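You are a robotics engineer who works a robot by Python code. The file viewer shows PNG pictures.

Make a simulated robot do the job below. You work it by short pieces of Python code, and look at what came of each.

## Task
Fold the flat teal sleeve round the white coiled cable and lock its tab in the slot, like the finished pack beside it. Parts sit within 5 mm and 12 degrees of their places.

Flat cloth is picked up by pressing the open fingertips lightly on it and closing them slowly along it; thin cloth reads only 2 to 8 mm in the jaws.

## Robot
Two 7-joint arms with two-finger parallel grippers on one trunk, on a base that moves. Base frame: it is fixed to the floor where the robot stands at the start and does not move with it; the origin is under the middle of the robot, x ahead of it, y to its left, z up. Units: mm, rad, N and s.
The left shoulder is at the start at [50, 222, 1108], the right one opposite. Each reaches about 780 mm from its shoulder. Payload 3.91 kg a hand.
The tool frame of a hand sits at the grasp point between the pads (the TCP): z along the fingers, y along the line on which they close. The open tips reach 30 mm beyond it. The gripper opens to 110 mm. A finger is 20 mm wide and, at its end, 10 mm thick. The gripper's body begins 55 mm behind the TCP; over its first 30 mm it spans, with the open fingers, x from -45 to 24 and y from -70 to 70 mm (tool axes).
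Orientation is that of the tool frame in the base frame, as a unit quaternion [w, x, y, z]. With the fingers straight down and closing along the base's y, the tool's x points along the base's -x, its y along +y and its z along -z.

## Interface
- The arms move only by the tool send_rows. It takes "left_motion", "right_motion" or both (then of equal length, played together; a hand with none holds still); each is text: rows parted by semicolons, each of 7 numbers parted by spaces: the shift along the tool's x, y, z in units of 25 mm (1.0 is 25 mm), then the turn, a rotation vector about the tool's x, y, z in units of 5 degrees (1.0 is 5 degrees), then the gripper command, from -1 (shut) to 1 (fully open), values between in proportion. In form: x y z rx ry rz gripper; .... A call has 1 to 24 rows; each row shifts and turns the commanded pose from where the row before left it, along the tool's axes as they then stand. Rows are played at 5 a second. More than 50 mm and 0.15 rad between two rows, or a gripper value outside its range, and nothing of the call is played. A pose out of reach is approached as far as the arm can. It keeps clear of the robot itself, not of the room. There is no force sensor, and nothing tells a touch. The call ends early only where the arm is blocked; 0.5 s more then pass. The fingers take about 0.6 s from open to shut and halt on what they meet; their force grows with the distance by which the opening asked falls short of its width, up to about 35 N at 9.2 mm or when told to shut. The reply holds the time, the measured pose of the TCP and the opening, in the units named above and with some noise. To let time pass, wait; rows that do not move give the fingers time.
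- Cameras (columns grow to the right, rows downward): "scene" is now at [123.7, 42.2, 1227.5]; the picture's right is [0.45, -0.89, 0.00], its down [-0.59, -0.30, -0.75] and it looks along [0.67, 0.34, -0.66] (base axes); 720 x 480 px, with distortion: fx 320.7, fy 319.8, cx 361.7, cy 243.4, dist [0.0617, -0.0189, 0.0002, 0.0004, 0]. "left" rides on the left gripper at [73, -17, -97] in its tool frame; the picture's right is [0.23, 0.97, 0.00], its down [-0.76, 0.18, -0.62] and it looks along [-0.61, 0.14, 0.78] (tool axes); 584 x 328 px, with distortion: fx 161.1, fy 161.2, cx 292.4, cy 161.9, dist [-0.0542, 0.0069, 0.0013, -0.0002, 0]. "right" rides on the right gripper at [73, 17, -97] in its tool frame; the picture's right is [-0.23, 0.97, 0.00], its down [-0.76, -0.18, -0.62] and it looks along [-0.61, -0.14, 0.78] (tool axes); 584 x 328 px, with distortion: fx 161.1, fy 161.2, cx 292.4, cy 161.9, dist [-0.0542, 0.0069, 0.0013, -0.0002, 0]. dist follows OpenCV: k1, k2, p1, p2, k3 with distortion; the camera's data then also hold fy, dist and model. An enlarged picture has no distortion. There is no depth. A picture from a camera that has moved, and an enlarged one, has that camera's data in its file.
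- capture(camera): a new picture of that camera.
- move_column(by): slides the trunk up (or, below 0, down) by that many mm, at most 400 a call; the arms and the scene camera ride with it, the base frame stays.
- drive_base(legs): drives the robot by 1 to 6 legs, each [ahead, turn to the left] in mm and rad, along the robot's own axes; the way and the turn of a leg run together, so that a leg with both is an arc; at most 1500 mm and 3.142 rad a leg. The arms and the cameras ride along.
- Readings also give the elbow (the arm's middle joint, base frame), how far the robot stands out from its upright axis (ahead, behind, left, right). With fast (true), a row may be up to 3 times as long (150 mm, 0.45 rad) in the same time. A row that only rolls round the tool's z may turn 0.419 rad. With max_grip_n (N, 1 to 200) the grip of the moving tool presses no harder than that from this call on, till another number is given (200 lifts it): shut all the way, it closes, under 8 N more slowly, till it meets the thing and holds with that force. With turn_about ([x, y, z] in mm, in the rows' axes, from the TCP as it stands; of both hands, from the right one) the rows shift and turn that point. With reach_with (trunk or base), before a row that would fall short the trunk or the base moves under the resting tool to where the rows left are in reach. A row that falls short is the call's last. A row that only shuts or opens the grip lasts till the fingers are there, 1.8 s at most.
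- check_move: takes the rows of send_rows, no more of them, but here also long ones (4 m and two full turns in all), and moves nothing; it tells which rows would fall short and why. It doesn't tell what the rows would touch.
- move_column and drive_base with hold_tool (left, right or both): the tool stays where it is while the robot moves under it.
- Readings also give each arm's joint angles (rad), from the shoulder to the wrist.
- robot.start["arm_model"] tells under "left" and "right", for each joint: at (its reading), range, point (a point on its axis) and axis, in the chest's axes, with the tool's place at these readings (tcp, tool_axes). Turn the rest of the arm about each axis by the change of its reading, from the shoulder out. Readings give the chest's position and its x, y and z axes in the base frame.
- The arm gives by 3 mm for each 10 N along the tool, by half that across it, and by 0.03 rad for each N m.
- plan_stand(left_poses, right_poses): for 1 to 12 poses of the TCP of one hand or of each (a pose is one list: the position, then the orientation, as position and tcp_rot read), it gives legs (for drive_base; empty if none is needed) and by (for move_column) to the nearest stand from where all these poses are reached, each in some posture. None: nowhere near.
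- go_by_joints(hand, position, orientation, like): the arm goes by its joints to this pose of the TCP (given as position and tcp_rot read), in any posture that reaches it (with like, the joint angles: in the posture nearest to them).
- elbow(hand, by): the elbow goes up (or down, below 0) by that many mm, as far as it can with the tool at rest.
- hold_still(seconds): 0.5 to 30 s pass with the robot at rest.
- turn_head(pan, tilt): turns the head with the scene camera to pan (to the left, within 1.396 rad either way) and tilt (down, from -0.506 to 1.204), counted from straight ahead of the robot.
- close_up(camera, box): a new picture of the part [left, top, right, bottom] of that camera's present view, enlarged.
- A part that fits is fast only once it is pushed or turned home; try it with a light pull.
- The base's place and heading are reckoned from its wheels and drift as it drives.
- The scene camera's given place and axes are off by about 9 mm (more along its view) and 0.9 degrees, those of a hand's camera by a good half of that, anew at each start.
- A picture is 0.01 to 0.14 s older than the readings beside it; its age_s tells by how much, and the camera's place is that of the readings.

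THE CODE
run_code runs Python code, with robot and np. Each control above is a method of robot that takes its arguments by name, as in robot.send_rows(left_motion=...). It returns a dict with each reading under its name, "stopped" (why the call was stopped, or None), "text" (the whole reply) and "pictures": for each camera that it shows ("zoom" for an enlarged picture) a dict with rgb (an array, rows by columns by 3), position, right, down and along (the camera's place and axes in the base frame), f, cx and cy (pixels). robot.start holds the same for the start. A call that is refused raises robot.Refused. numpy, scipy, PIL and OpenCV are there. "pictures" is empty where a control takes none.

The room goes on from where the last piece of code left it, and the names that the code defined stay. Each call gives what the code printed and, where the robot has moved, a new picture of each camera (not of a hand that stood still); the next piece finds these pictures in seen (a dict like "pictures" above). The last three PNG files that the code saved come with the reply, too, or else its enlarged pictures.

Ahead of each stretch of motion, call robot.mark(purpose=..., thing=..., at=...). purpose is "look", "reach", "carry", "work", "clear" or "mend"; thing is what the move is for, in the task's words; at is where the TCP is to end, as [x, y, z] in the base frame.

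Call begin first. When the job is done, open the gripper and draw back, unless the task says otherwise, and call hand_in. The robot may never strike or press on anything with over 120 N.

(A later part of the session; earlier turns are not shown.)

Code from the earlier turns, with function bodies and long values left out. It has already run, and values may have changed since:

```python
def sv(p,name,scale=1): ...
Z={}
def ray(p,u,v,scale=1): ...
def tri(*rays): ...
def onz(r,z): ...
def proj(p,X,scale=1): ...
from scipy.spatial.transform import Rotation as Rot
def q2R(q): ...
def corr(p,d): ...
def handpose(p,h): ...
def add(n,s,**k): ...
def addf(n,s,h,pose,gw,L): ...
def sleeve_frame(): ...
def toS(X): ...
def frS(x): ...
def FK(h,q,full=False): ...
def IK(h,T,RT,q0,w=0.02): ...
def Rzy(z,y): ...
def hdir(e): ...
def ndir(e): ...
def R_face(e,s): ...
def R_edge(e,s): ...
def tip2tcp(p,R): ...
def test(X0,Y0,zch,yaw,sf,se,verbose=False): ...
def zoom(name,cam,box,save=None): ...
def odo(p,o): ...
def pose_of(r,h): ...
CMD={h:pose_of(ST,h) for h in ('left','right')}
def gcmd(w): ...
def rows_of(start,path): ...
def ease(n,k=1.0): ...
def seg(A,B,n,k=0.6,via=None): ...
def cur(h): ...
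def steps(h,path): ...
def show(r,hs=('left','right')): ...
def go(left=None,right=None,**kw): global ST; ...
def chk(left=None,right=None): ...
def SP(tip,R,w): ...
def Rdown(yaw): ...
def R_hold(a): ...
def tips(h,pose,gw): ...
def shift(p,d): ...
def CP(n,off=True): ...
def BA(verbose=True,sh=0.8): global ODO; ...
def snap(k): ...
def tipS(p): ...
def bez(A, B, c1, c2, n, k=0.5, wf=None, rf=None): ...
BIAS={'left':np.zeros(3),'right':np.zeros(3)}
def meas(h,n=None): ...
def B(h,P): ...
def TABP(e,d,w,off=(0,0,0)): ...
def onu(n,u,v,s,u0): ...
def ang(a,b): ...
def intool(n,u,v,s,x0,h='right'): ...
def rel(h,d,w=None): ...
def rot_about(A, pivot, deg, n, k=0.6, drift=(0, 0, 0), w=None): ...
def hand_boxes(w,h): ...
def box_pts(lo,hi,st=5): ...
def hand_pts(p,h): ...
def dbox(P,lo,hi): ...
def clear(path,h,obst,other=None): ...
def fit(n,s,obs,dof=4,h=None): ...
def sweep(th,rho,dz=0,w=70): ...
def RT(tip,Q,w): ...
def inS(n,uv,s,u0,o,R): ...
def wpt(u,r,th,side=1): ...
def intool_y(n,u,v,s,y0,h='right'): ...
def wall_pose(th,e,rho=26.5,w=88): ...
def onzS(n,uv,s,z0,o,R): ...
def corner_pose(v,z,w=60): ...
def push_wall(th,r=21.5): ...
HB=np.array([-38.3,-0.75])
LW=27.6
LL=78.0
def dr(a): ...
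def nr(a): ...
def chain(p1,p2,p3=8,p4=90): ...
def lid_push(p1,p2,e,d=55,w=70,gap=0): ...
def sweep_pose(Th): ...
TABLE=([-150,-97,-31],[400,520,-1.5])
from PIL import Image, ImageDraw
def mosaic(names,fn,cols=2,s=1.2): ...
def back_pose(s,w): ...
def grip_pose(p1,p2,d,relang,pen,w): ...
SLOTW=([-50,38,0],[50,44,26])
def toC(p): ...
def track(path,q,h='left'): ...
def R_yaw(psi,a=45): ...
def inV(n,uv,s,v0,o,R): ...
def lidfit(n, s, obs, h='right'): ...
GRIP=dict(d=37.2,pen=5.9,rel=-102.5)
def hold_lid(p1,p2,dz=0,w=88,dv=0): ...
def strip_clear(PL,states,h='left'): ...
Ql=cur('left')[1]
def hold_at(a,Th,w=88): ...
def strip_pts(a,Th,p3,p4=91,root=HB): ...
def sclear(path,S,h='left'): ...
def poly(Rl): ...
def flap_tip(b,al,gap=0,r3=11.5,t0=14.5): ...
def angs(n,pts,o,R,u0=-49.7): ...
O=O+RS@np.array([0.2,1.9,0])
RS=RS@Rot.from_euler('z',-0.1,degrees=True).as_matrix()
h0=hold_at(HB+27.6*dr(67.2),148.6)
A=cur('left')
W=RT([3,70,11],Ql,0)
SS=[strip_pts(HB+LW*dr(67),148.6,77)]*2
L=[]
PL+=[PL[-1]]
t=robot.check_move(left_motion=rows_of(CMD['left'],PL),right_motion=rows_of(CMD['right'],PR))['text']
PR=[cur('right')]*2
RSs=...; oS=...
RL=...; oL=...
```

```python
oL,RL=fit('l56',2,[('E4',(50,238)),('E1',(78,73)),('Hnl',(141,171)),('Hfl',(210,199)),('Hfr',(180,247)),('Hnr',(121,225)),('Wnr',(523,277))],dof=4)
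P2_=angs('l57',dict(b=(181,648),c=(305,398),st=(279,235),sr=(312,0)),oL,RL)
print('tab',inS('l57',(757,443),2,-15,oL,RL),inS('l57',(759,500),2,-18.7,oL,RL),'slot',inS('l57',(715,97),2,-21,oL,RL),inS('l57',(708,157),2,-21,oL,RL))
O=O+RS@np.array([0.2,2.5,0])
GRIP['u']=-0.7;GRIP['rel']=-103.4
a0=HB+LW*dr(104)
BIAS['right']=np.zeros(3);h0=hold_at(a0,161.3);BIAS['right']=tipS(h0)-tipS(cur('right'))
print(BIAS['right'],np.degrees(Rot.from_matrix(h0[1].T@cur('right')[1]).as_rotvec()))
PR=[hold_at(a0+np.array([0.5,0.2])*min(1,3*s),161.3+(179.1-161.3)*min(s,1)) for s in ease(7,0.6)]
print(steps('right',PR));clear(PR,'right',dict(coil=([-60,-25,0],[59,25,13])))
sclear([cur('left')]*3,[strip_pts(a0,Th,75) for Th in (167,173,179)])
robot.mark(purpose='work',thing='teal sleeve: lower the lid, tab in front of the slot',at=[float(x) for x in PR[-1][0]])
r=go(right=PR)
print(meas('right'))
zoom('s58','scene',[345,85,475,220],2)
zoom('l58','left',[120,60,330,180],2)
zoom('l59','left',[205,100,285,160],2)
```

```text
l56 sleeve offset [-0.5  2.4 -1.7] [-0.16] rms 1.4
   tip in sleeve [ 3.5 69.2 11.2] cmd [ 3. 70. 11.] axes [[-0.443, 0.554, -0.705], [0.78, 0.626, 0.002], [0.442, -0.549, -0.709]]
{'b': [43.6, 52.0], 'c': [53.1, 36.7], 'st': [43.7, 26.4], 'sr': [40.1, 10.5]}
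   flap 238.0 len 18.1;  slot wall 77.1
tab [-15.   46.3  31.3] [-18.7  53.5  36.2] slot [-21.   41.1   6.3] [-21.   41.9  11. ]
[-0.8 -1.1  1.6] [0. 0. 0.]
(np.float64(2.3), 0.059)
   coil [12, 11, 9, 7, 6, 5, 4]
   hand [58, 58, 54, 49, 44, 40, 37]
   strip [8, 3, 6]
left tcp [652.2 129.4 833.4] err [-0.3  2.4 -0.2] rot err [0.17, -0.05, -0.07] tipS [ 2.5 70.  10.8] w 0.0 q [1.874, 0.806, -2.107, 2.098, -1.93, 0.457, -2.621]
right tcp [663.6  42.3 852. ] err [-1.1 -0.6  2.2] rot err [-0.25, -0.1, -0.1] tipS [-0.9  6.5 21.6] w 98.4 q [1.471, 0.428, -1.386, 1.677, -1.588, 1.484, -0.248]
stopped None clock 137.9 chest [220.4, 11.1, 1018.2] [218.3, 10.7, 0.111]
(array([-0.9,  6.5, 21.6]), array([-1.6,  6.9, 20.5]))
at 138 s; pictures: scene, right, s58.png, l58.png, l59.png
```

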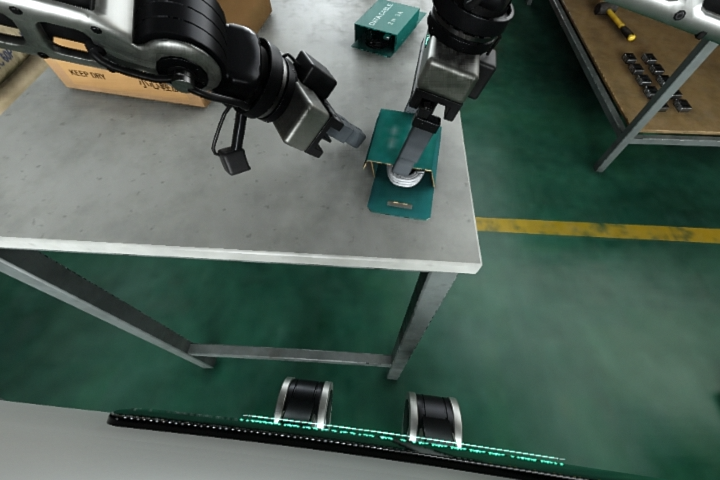

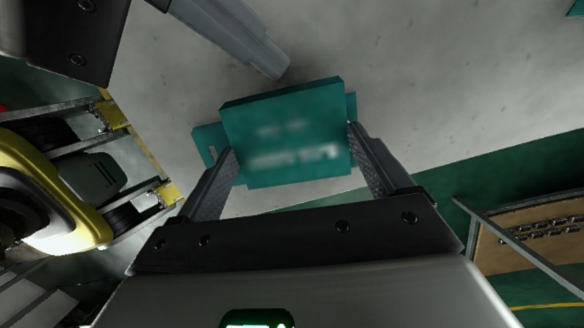

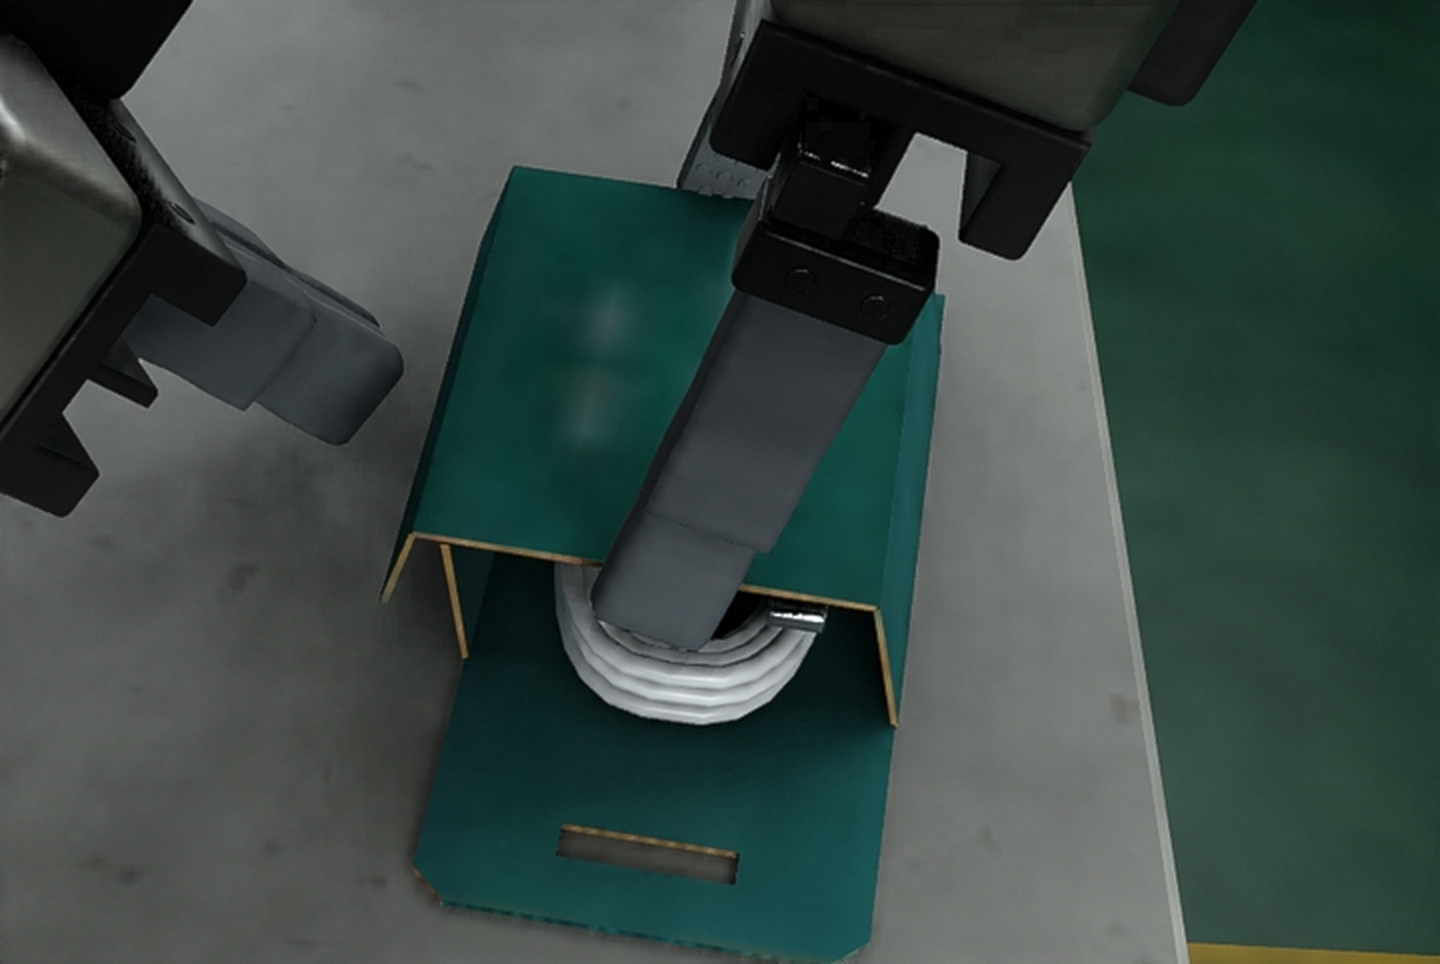

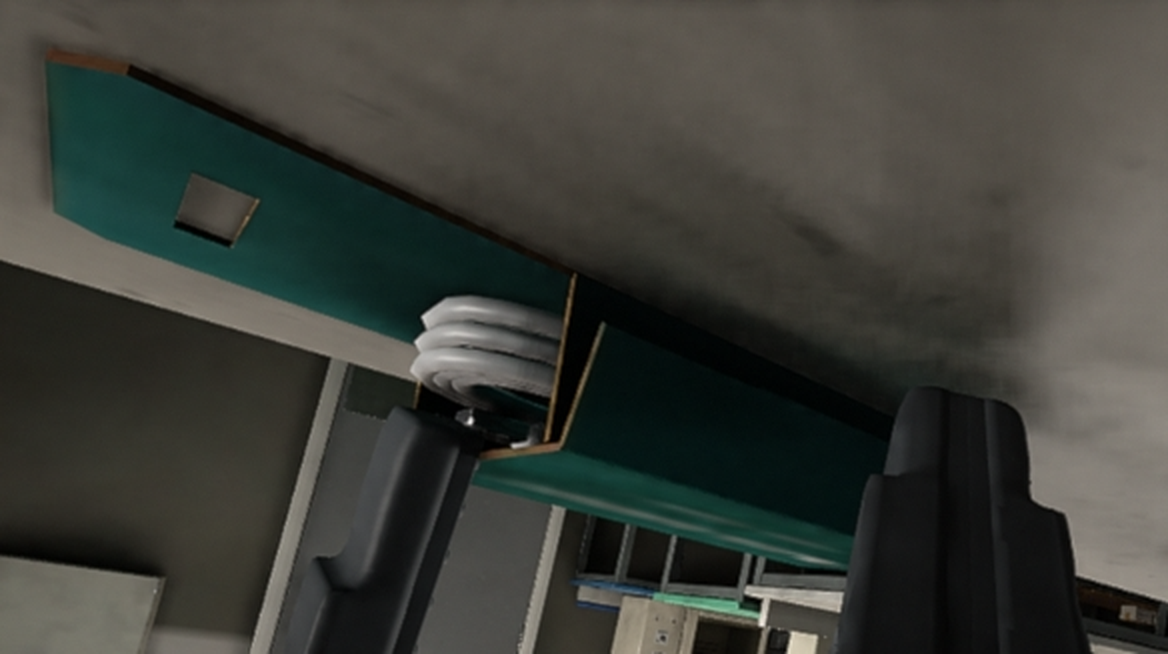

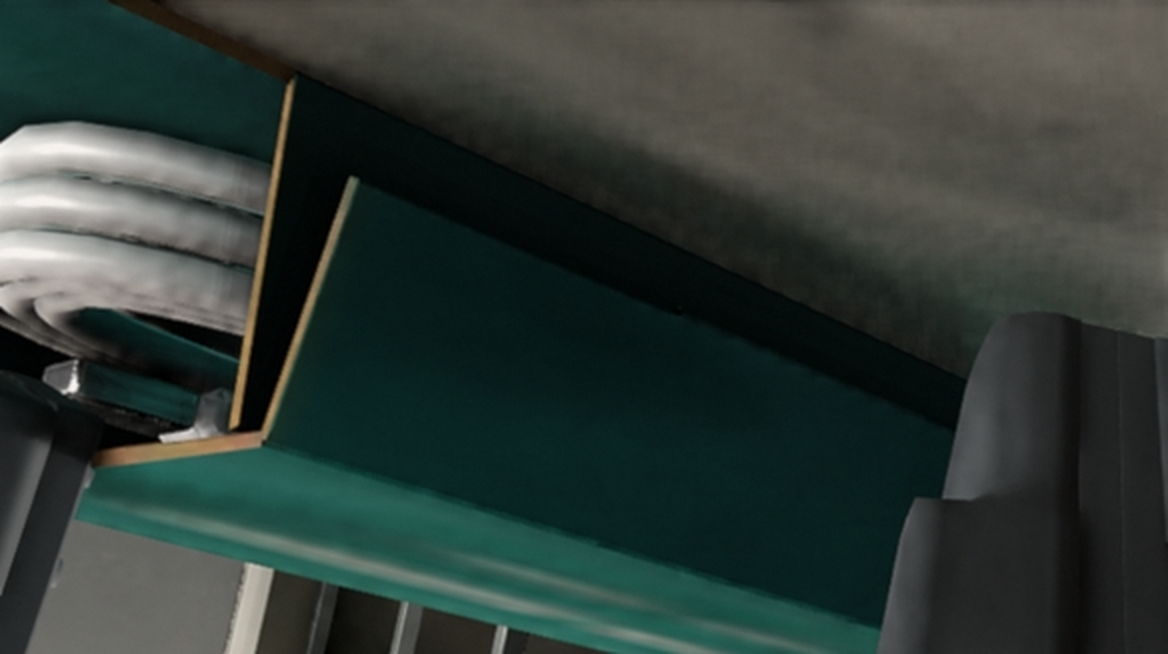

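```python
oS,RSs=fit('s58',2,[('Wnr',(466,657)),('Sn',(895,726)),('E4',(871,941)),('E2',(443,899)),('E1',(415,868)),('Hfr',(739,851)),('Hfl',(563,824)),('Bfr',(944,296))],dof=4)
P=angs('s58',dict(root=(895,725),a=(877,609),b=(414,536),c=(385,601),sr=(465,657),st=(444,546)),oS,RSs)
print(inS('s58',(513,166),2,49.7,oS,RSs),inS('s58',(486,234),2,49.7,oS,RSs))
oL,RL=fit('l58',2,[('E4',(105,239)),('E3',(55,211)),('E2',(49,62)),('E1',(127,75)),('Hnl',(192,172)),('Hfl',(261,200)),('Hfr',(232,248)),('Hnr',(173,226)),('Wnr',(571,277))],dof=4)
P2_=angs('l59',dict(b=(265,438),c=(354,178),st=(236,429),sr=(292,80)),oL,RL)
print('lid',inS('l59',(97,458),2,-49.7,oL,RL),'tab root',inS('l59',(680,312),2,-18.7,oL,RL))
im=np.clip(Z['l59']['rgb'].astype(float)*4,0,255).astype('uint8');Image.fromarray(im).resize((1168,654),Image.LANCZOS).save('b59.png')
```

```text
s58 sleeve offset [-0.2 -0.8 -1.1] [0.15] rms 1.2
{'root': [-38.1, -0.3], 'a': [-30.0, 26.0], 'b': [48.0, 26.8], 'c': [52.8, 10.7], 'sr': [38.2, -0.0], 'st': [42.8, 25.6]}
   p1 107.1 len 27.6;   Th 179.4 len 77.9;   flap 253.3 len 16.8;  slot wall 79.8
[49.7 48.3 28.1] [49.7 52.8 12.4]
l58 sleeve offset [-1.3 -1.8 -1.8] [-0.14] rms 1.4
   tip in sleeve [ 4.2 71.1 11.5] cmd [ 2.8 67.5 11. ] axes [[-0.442, 0.554, -0.705], [0.78, 0.626, 0.002], [0.442, -0.549, -0.709]]
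{'b': [49.5, 27.4], 'c': [54.2, 10.1], 'st': [44.2, 26.5], 'sr': [39.3, 0.1]}
   flap 255.0 len 17.9;  slot wall 79.4
lid [-49.7  17.2  27. ] tab root [-18.7  44.8   6.5]
at 138 s; pictures: b59.png
```

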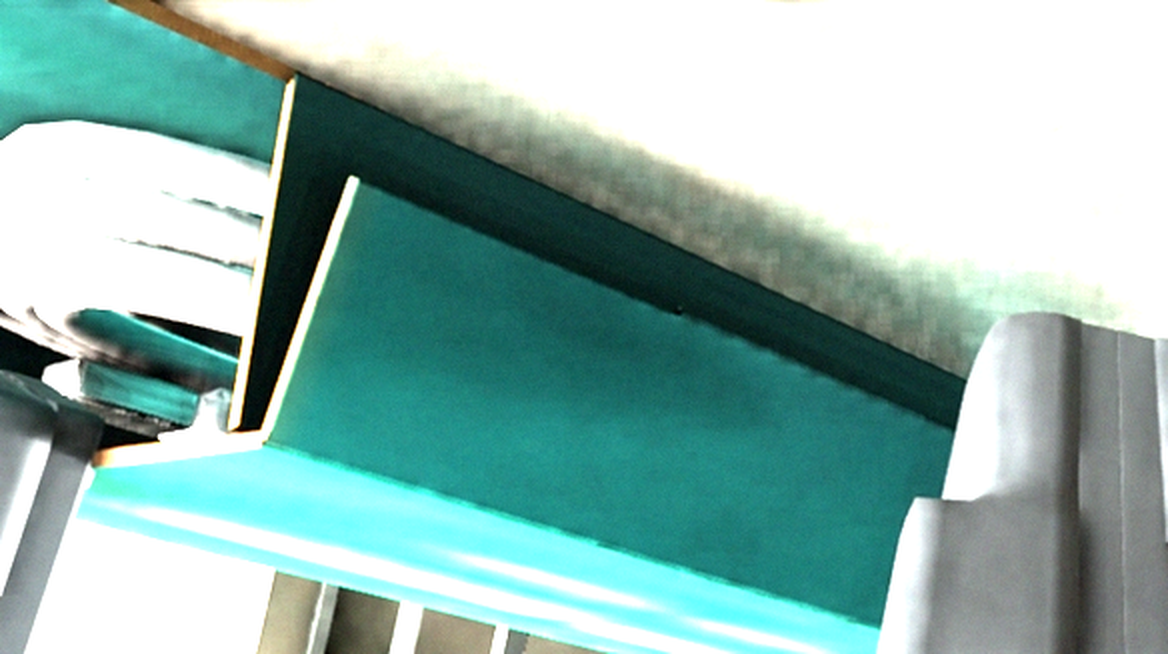

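```python
O=O+RS@np.array([-0.5,-1.2,0]);GRIP['u']=-0.7
a0=HB+LW*dr(107)
BIAS['right']=np.zeros(3);h0=hold_at(a0,179.1);BIAS['right']=tipS(h0)-tipS(cur('right'));print(BIAS['right'])
PR=[]
for s in ease(6,0.5):
    s=min(s,1);p1=107+(89-107)*s;a=HB+LW*dr(p1);Th=180-np.degrees(np.arcsin((26.9-a[1])/LL))+0.15*min(1,3*s)
    PR.append(hold_at(a+np.array([0,0.9*min(1,3*s)]),Th))
A=cur('left');print(tipS(A))
W=rel('left',[-0.5,-12.5,-1.3])
PL=[A]+seg(A,W,5,0.5)
robot.mark(purpose='work',thing='teal sleeve: lead the tab into the slot',at=[float(x) for x in PR[-1][0]])
r=go(right=PR,left=PL)
print(meas('left'),meas('right'))
zoom('s60','scene',[345,85,475,220],2)
zoom('l60','left',[120,50,330,170],2)
zoom('l61','left',[215,90,295,150],2)
```

```text
[-1.3 -1.4  1. ]
[ 3.3 68.7 11. ]
left tcp [654.2 116.1 830.6] err [ 1.9  1.6 -1.7] rot err [0.17, -0.05, -0.07] tipS [ 4.8 57.9  8. ] w 0.0 q [1.85, 0.775, -2.08, 2.096, -1.983, 0.478, -2.557]
right tcp [663.9  32.4 852.5] err [-0.9 -2.4  1.2] rot err [0.28, -0.25, -0.11] tipS [-0.2 -2.4 22. ] w 98.4 q [1.477, 0.447, -1.386, 1.689, -1.583, 1.496, -0.253]
stopped None clock 139.3 chest [220.6, 11.0, 1018.1] [218.4, 10.7, 0.111]
(array([ 4.8, 57.9,  8. ]), array([ 3.5, 59.2,  9.6])) (array([-0.2, -2.4, 22. ]), array([ 0.3, -0.5, 21.9]))
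at 139 s; pictures: scene, right, left, s60.png, l60.png, l61.png
```

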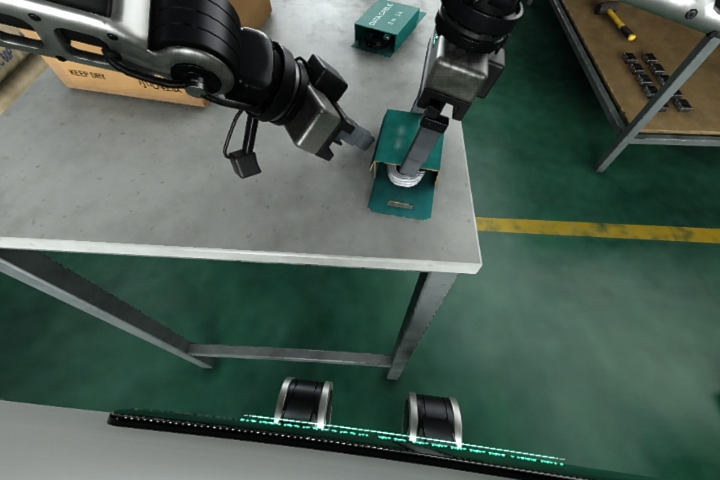

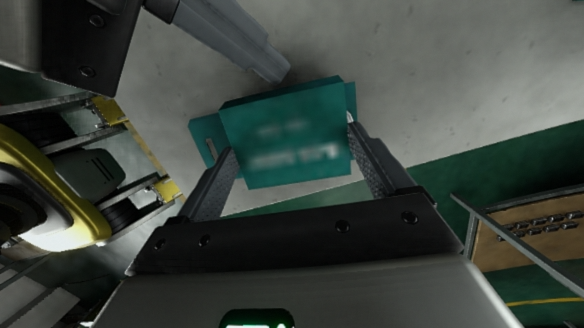

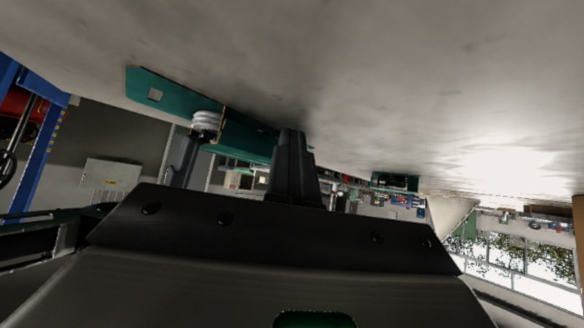

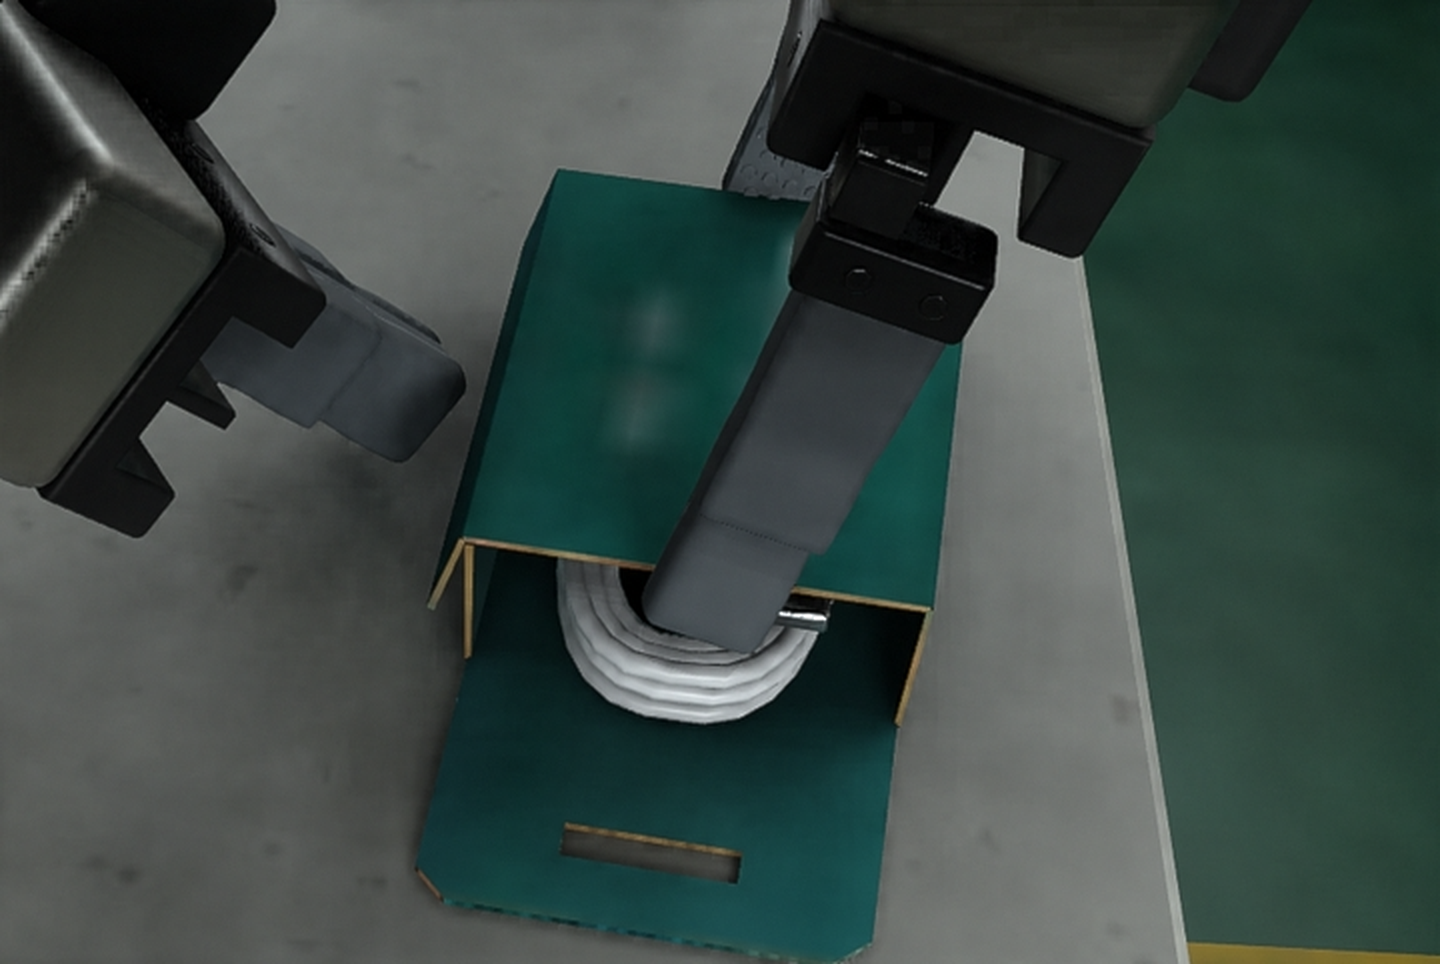

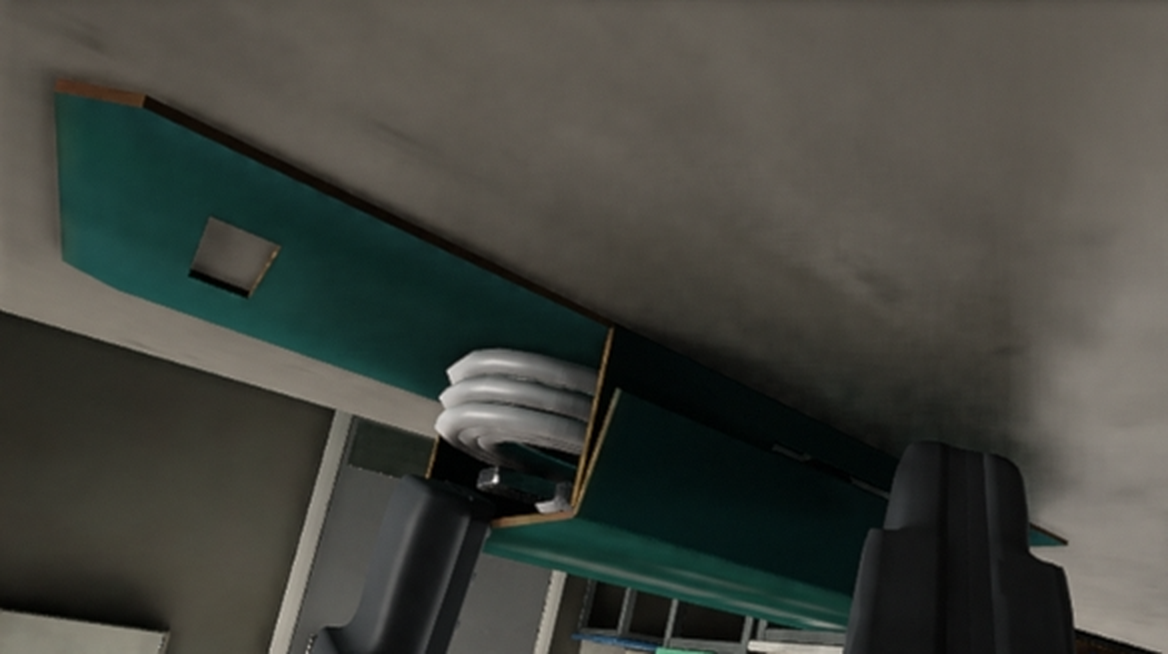

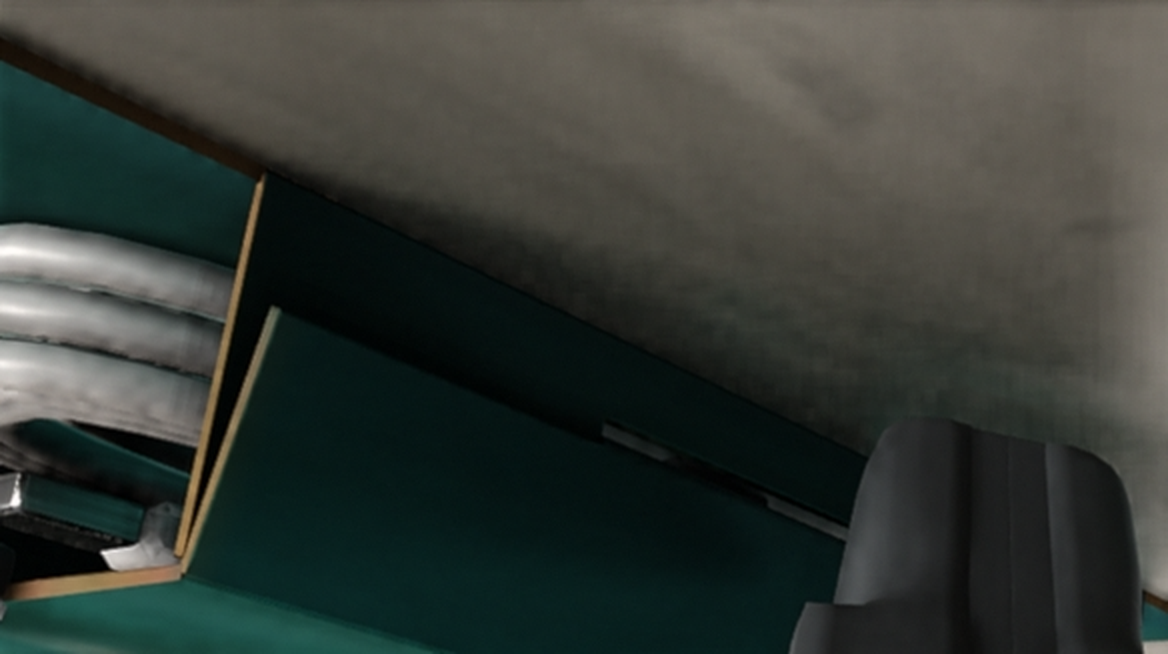

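```python
oS,RSs=fit('s60',2,[('Wnr',(469,657)),('Sn',(898,726)),('E4',(874,941)),('E2',(446,899)),('E1',(418,868)),('Hfr',(742,851)),('Hfl',(566,824))],dof=4)
P=angs('s60',dict(root=(898,725),a=(930,610),b=(464,541),c=(431,608),sr=(468,657),st=(469,546)),oS,RSs)
print(inS('s60',(558,169),2,49.7,oS,RSs),inS('s60',(525,243),2,49.7,oS,RSs))
oL,RL=fit('l60',2,[('E4',(114,289)),('E3',(62,258)),('E2',(56,93)),('E1',(143,108)),('Hnl',(210,216)),('Hfl',(283,246)),('Hfr',(250,298)),('Hnr',(187,275)),('Wnr',(608,329)),('Bfl',(1066,545))],dof=4)
P2_=angs('l61',dict(b=(183,574),c=(275,308),st=(180,556),sr=(261,181)),oL,RL)
print('slot low edge',inS('l61',(605,423),2,-21,oL,RL))
im=np.clip(Z['l61']['rgb'].astype(float)*4,0,255).astype('uint8');Image.fromarray(im).resize((1168,654),Image.LANCZOS).save('b61.png')
zoom('r61','right',[190,50,380,160],2)
```

```text
s60 sleeve offset [ 1.3 -0.1 -2.2] [0.15] rms 1.2
{'root': [-38.2, -0.2], 'a': [-38.0, 27.7], 'b': [40.0, 27.5], 'c': [45.2, 10.8], 'sr': [38.2, 0.1], 'st': [39.1, 26.5]}
   p1 90.5 len 27.9;   Th 180.1 len 78.0;   flap 252.7 len 17.5;  slot wall 88.1
[49.7 40.2 29.1] [49.7 45.5 11.8]
l60 sleeve offset [-0.   0.4 -0.2] [-0.09] rms 2.0
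   tip in sleeve [ 3.5 58.8  9.8] cmd [ 2.8 56.2  9.7] axes [[-0.442, 0.555, -0.704], [0.781, 0.625, 0.003], [0.442, -0.549, -0.71]]
{'b': [40.5, 27.7], 'c': [45.3, 10.3], 'st': [39.4, 26.4], 'sr': [38.4, 0.1]}
   flap 254.6 len 18.1;  slot wall 87.9
slot low edge [-21.   40.    6.6]
at 139 s; pictures: b61.png, r61.png
```

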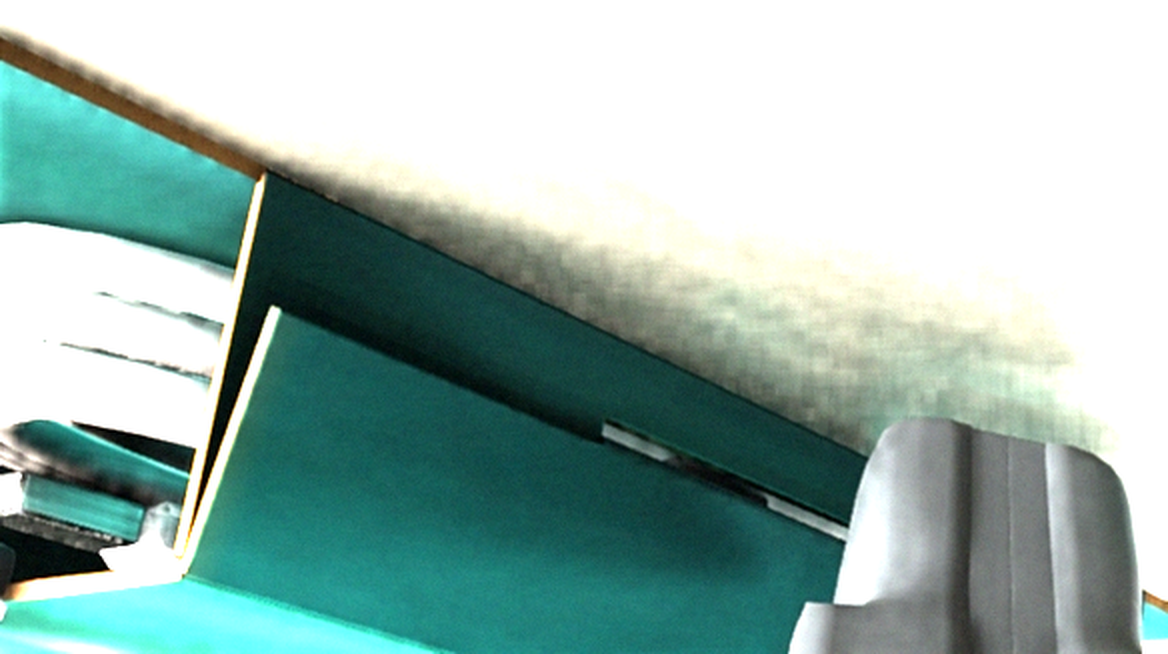

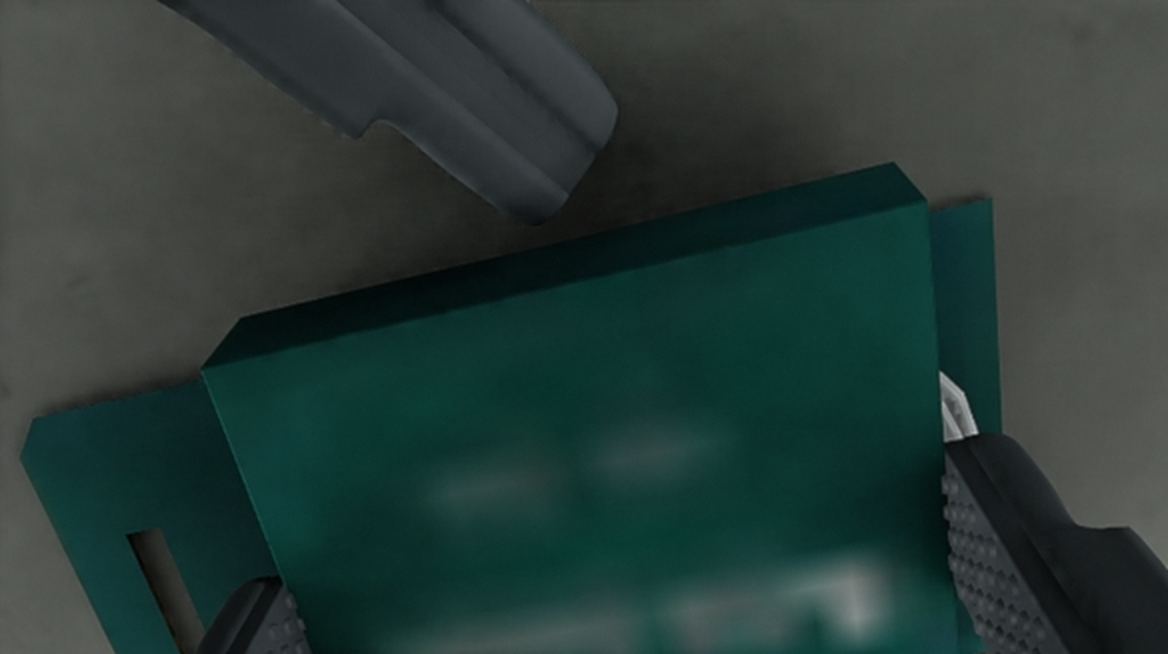

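```python
A=cur('left');P2=rel('left',[-0.5,-10.4,0])
robot.mark(purpose='work',thing='teal sleeve: press the tab home in the slot',at=[float(x) for x in P2[0]])
r=go(left=seg(A,P2,6,0.6))
print(meas('left'),meas('right'))
zoom('s62','scene',[345,85,475,220],2)
zoom('l62','left',[120,50,330,170],2)
zoom('l63','left',[220,90,300,150],2)
```

```text
left tcp [652.4 107.8 831.9] err [ 0.4  3.8 -0.4] rot err [0.34, 0.04, 0.22] tipS [ 2.9 49.7  9.2] w 0.0 q [1.834, 0.75, -2.059, 2.094, -2.018, 0.501, -2.51]
right tcp [664.4  33.2 851.9] err [-0.4 -1.6  0.6] rot err [-0.04, -0.11, 0.07] tipS [ 0.2 -1.8 21.4] w 98.4 q [1.477, 0.449, -1.386, 1.691, -1.583, 1.499, -0.255]
stopped None clock 140.7 chest [220.5, 11.1, 1018.1] [218.3, 10.7, 0.111]
(array([ 2.9, 49.7,  9.2]), array([ 3.9, 51.8,  8.5])) (array([ 0.2, -1.8, 21.4]), array([-0.4, -2.2, 21.7]))
at 141 s; pictures: scene, left, s62.png, l62.png, l63.png
```

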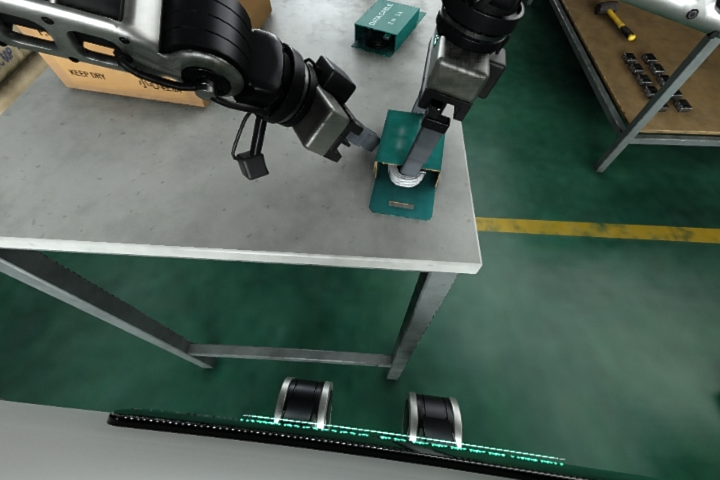

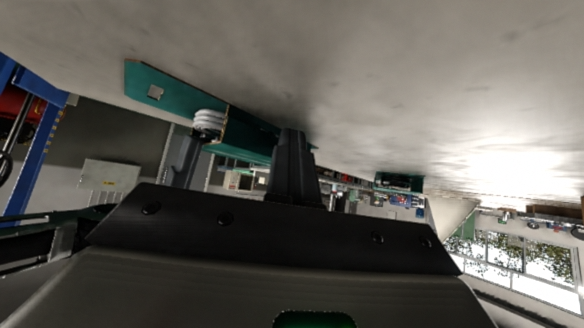

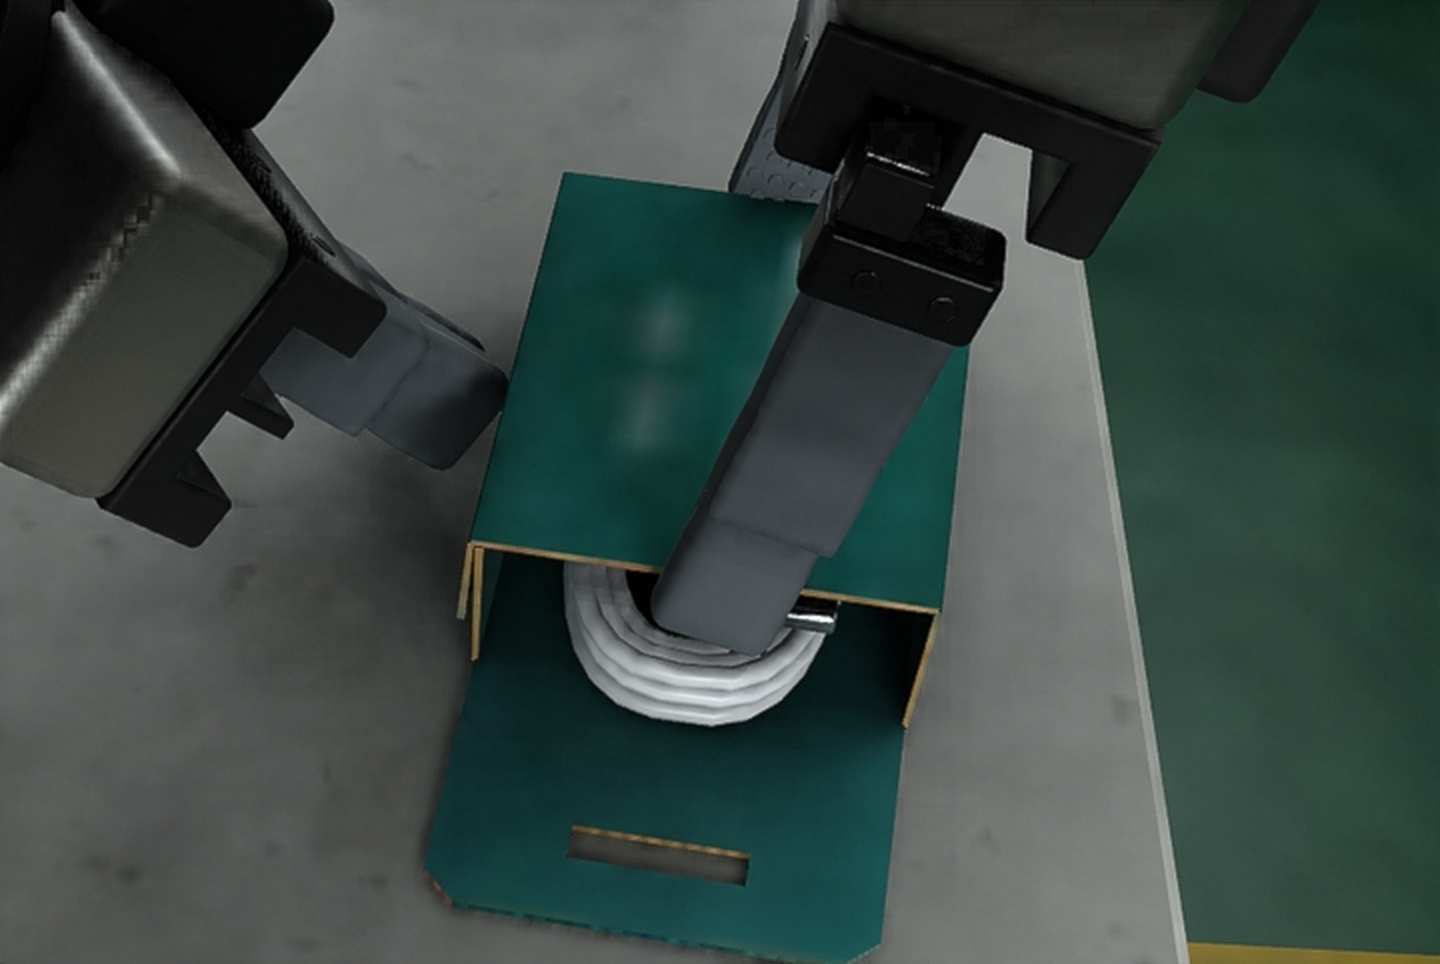

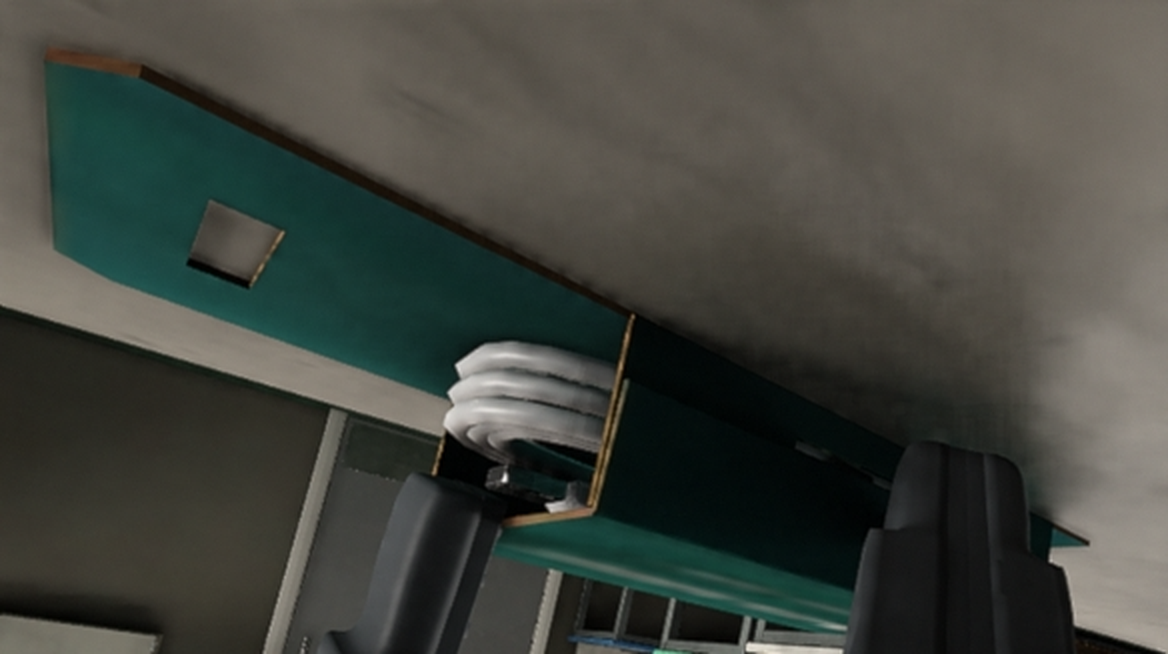

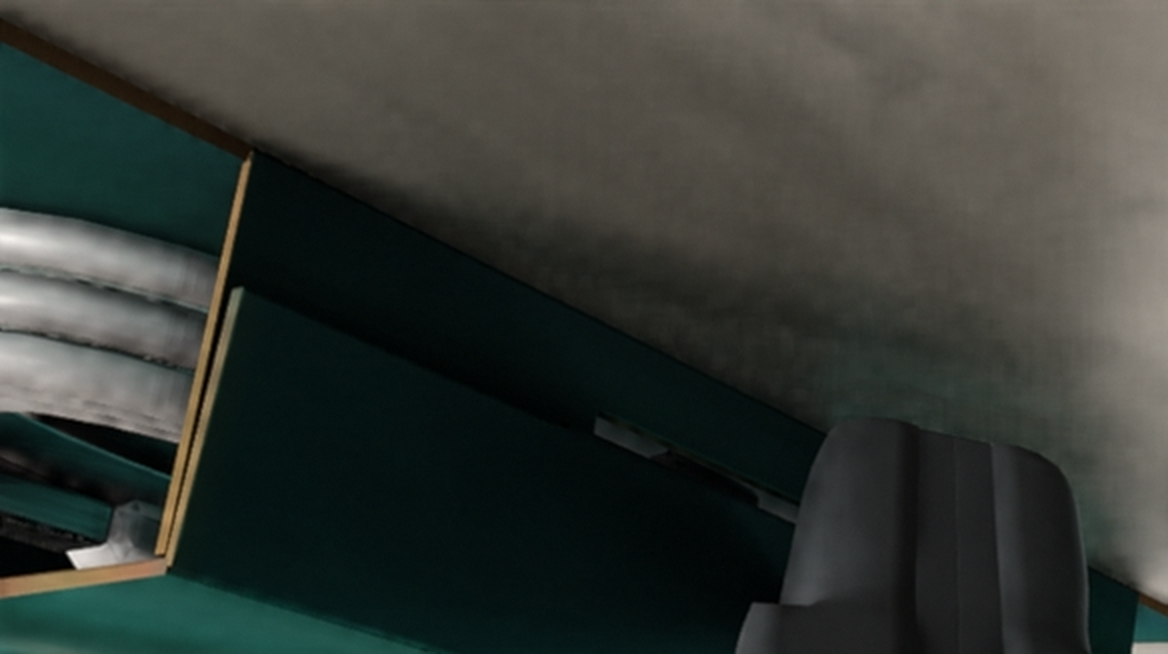

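```python
oS,RSs=fit('s62',2,[('Wnr',(476,659)),('Sn',(905,728)),('E4',(881,943)),('E2',(453,901)),('E1',(425,870)),('Hfr',(749,853)),('Hfl',(573,826))],dof=6)
oS,RSs=fit('s62',2,[('Wnr',(476,659)),('Sn',(905,728)),('E4',(881,943)),('E2',(453,901)),('E1',(425,870)),('Hfr',(749,853)),('Hfl',(573,826))],dof=4)
P=angs('s62',dict(root=(905,727),a=(939,612),b=(472,544),c=(460,617),sr=(475,659),st=(479,548)),oS,RSs)
oL,RL=fit('l62',2,[('E4',(108,279)),('E3',(54,248)),('E2',(45,61)),('E1',(138,78)),('Hnl',(210,199)),('Hfl',(287,231)),('Hfr',(250,290)),('Hnr',(184,265)),('Wnr',(629,316)),('Bfl',(1089,545))],dof=6)
P2_=angs('l63',dict(b=(168,567),c=(238,289),st=(160,554),sr=(248,159)),oL,RL)
print('slot low edge',inS('l63',(597,415),2,-21,oL,RL))
zoom('l64','left',[215,100,265,140],2)
zoom('s64','scene',[365,150,400,185],2)
```

```text
s62 sleeve offset [ 1.2 -1.5 -2.5] [-0.27, 0.04, -0.01] rms 1.2
s62 sleeve offset [ 1.2 -1.3 -2.4] [0.12] rms 1.2
{'root': [-38.2, -0.2], 'a': [-38.3, 27.8], 'b': [39.9, 27.3], 'c': [41.3, 9.9], 'sr': [38.2, 0.1], 'st': [38.7, 26.6]}
   p1 90.0 len 27.9;   Th 180.4 len 78.1;   flap 265.4 len 17.5;  slot wall 89.0
l62 sleeve offset [-0.1  0.4 -1.1] [0.14, 0.13, -0.02] rms 1.9
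   tip in sleeve [ 3.9 51.4  9.5] cmd [ 2.3 45.8  9.7] axes [[-0.441, 0.555, -0.706], [0.779, 0.626, 0.005], [0.445, -0.548, -0.709]]
{'b': [39.9, 27.3], 'c': [41.0, 9.3], 'st': [38.3, 26.3], 'sr': [38.2, -0.0]}
   flap 266.4 len 18.0;  slot wall 89.7
slot low edge [-21.   39.3   6.6]
at 141 s; pictures: l64.png, s64.png
```

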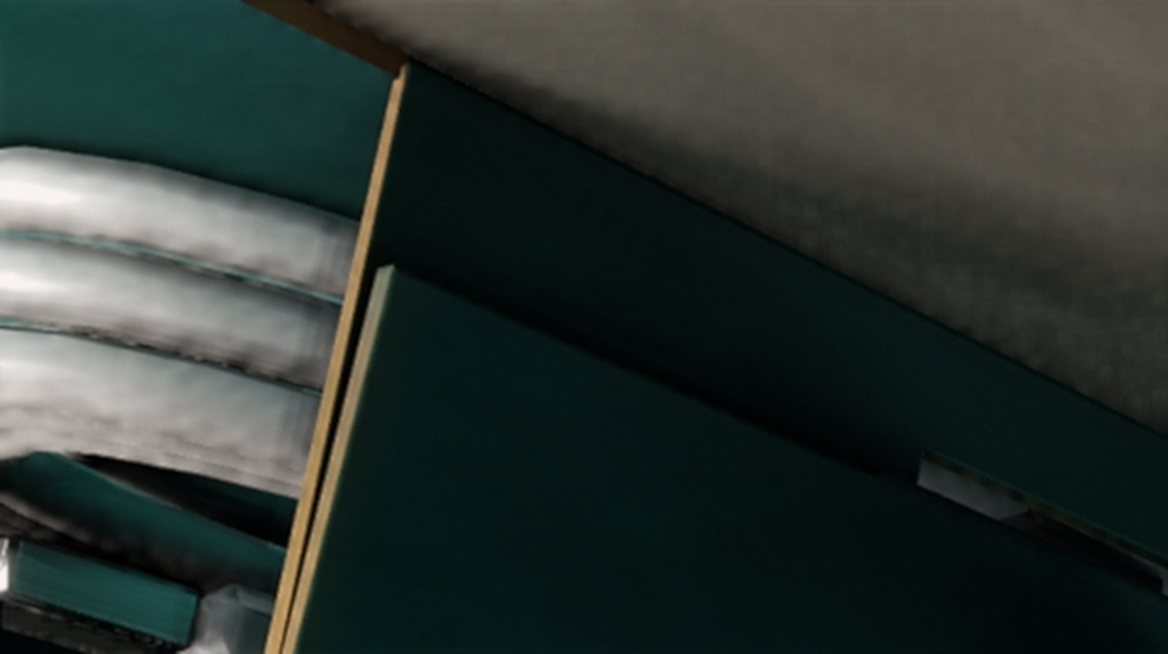

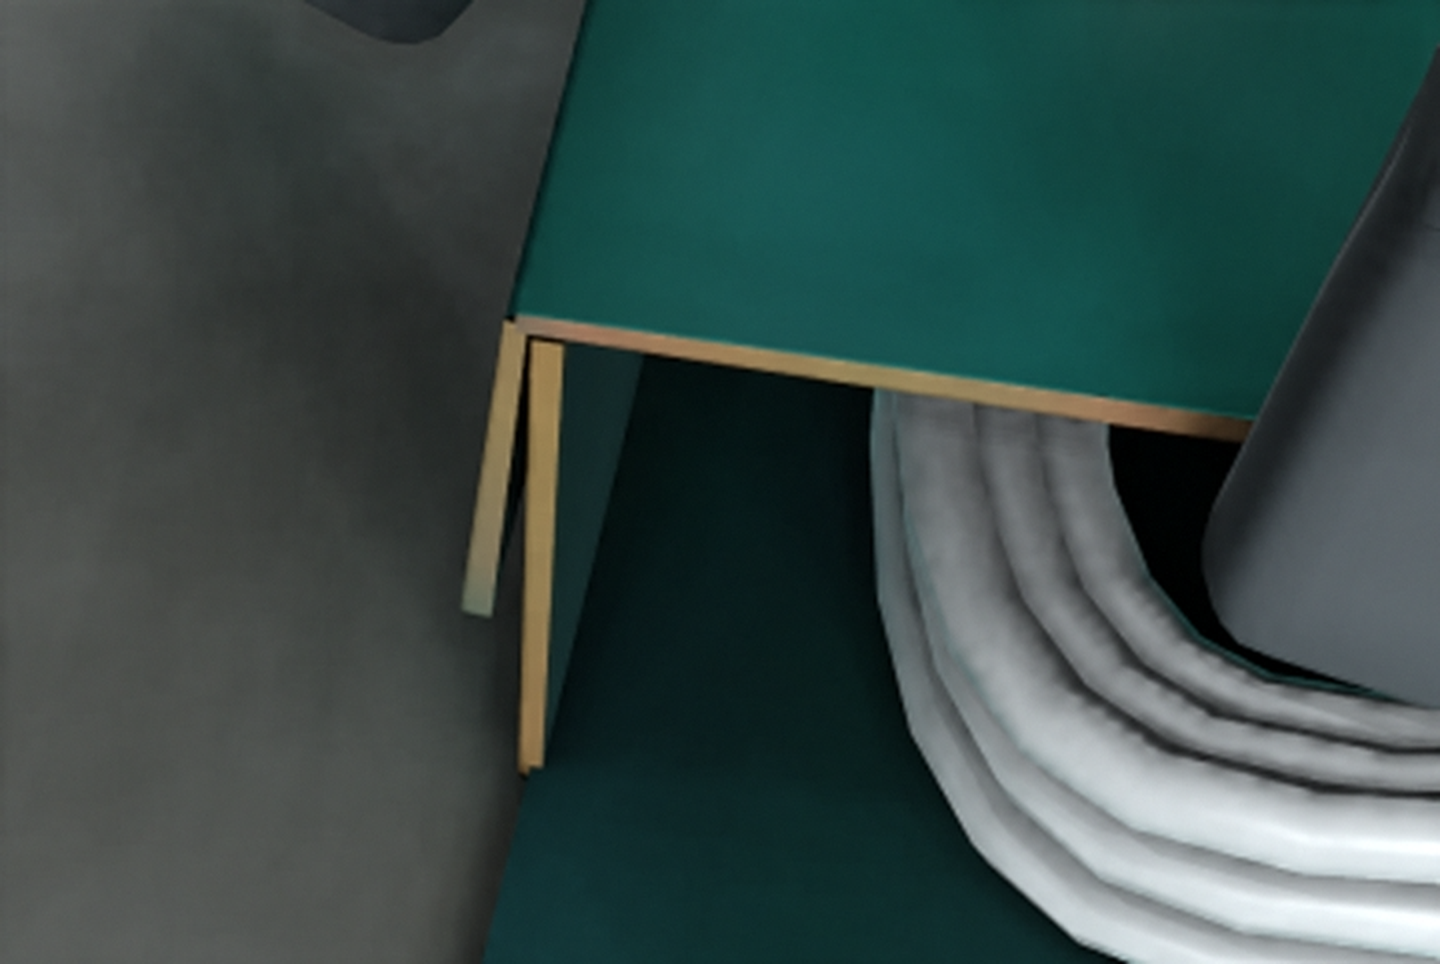

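```python
zoom('pk1','left',[370,166,428,198],2)
p=robot.capture(camera='scene')['pictures']['scene']
zoom('pk2','scene',[345,10,405,60],2)
im=Image.fromarray(Z['r35']['rgb']).crop((20,130,220,280)).resize((1200,900),Image.LANCZOS);im.save('pk3.png')
```

```text
at 141 s; pictures: pk1.png, pk2.png, pk3.png
```

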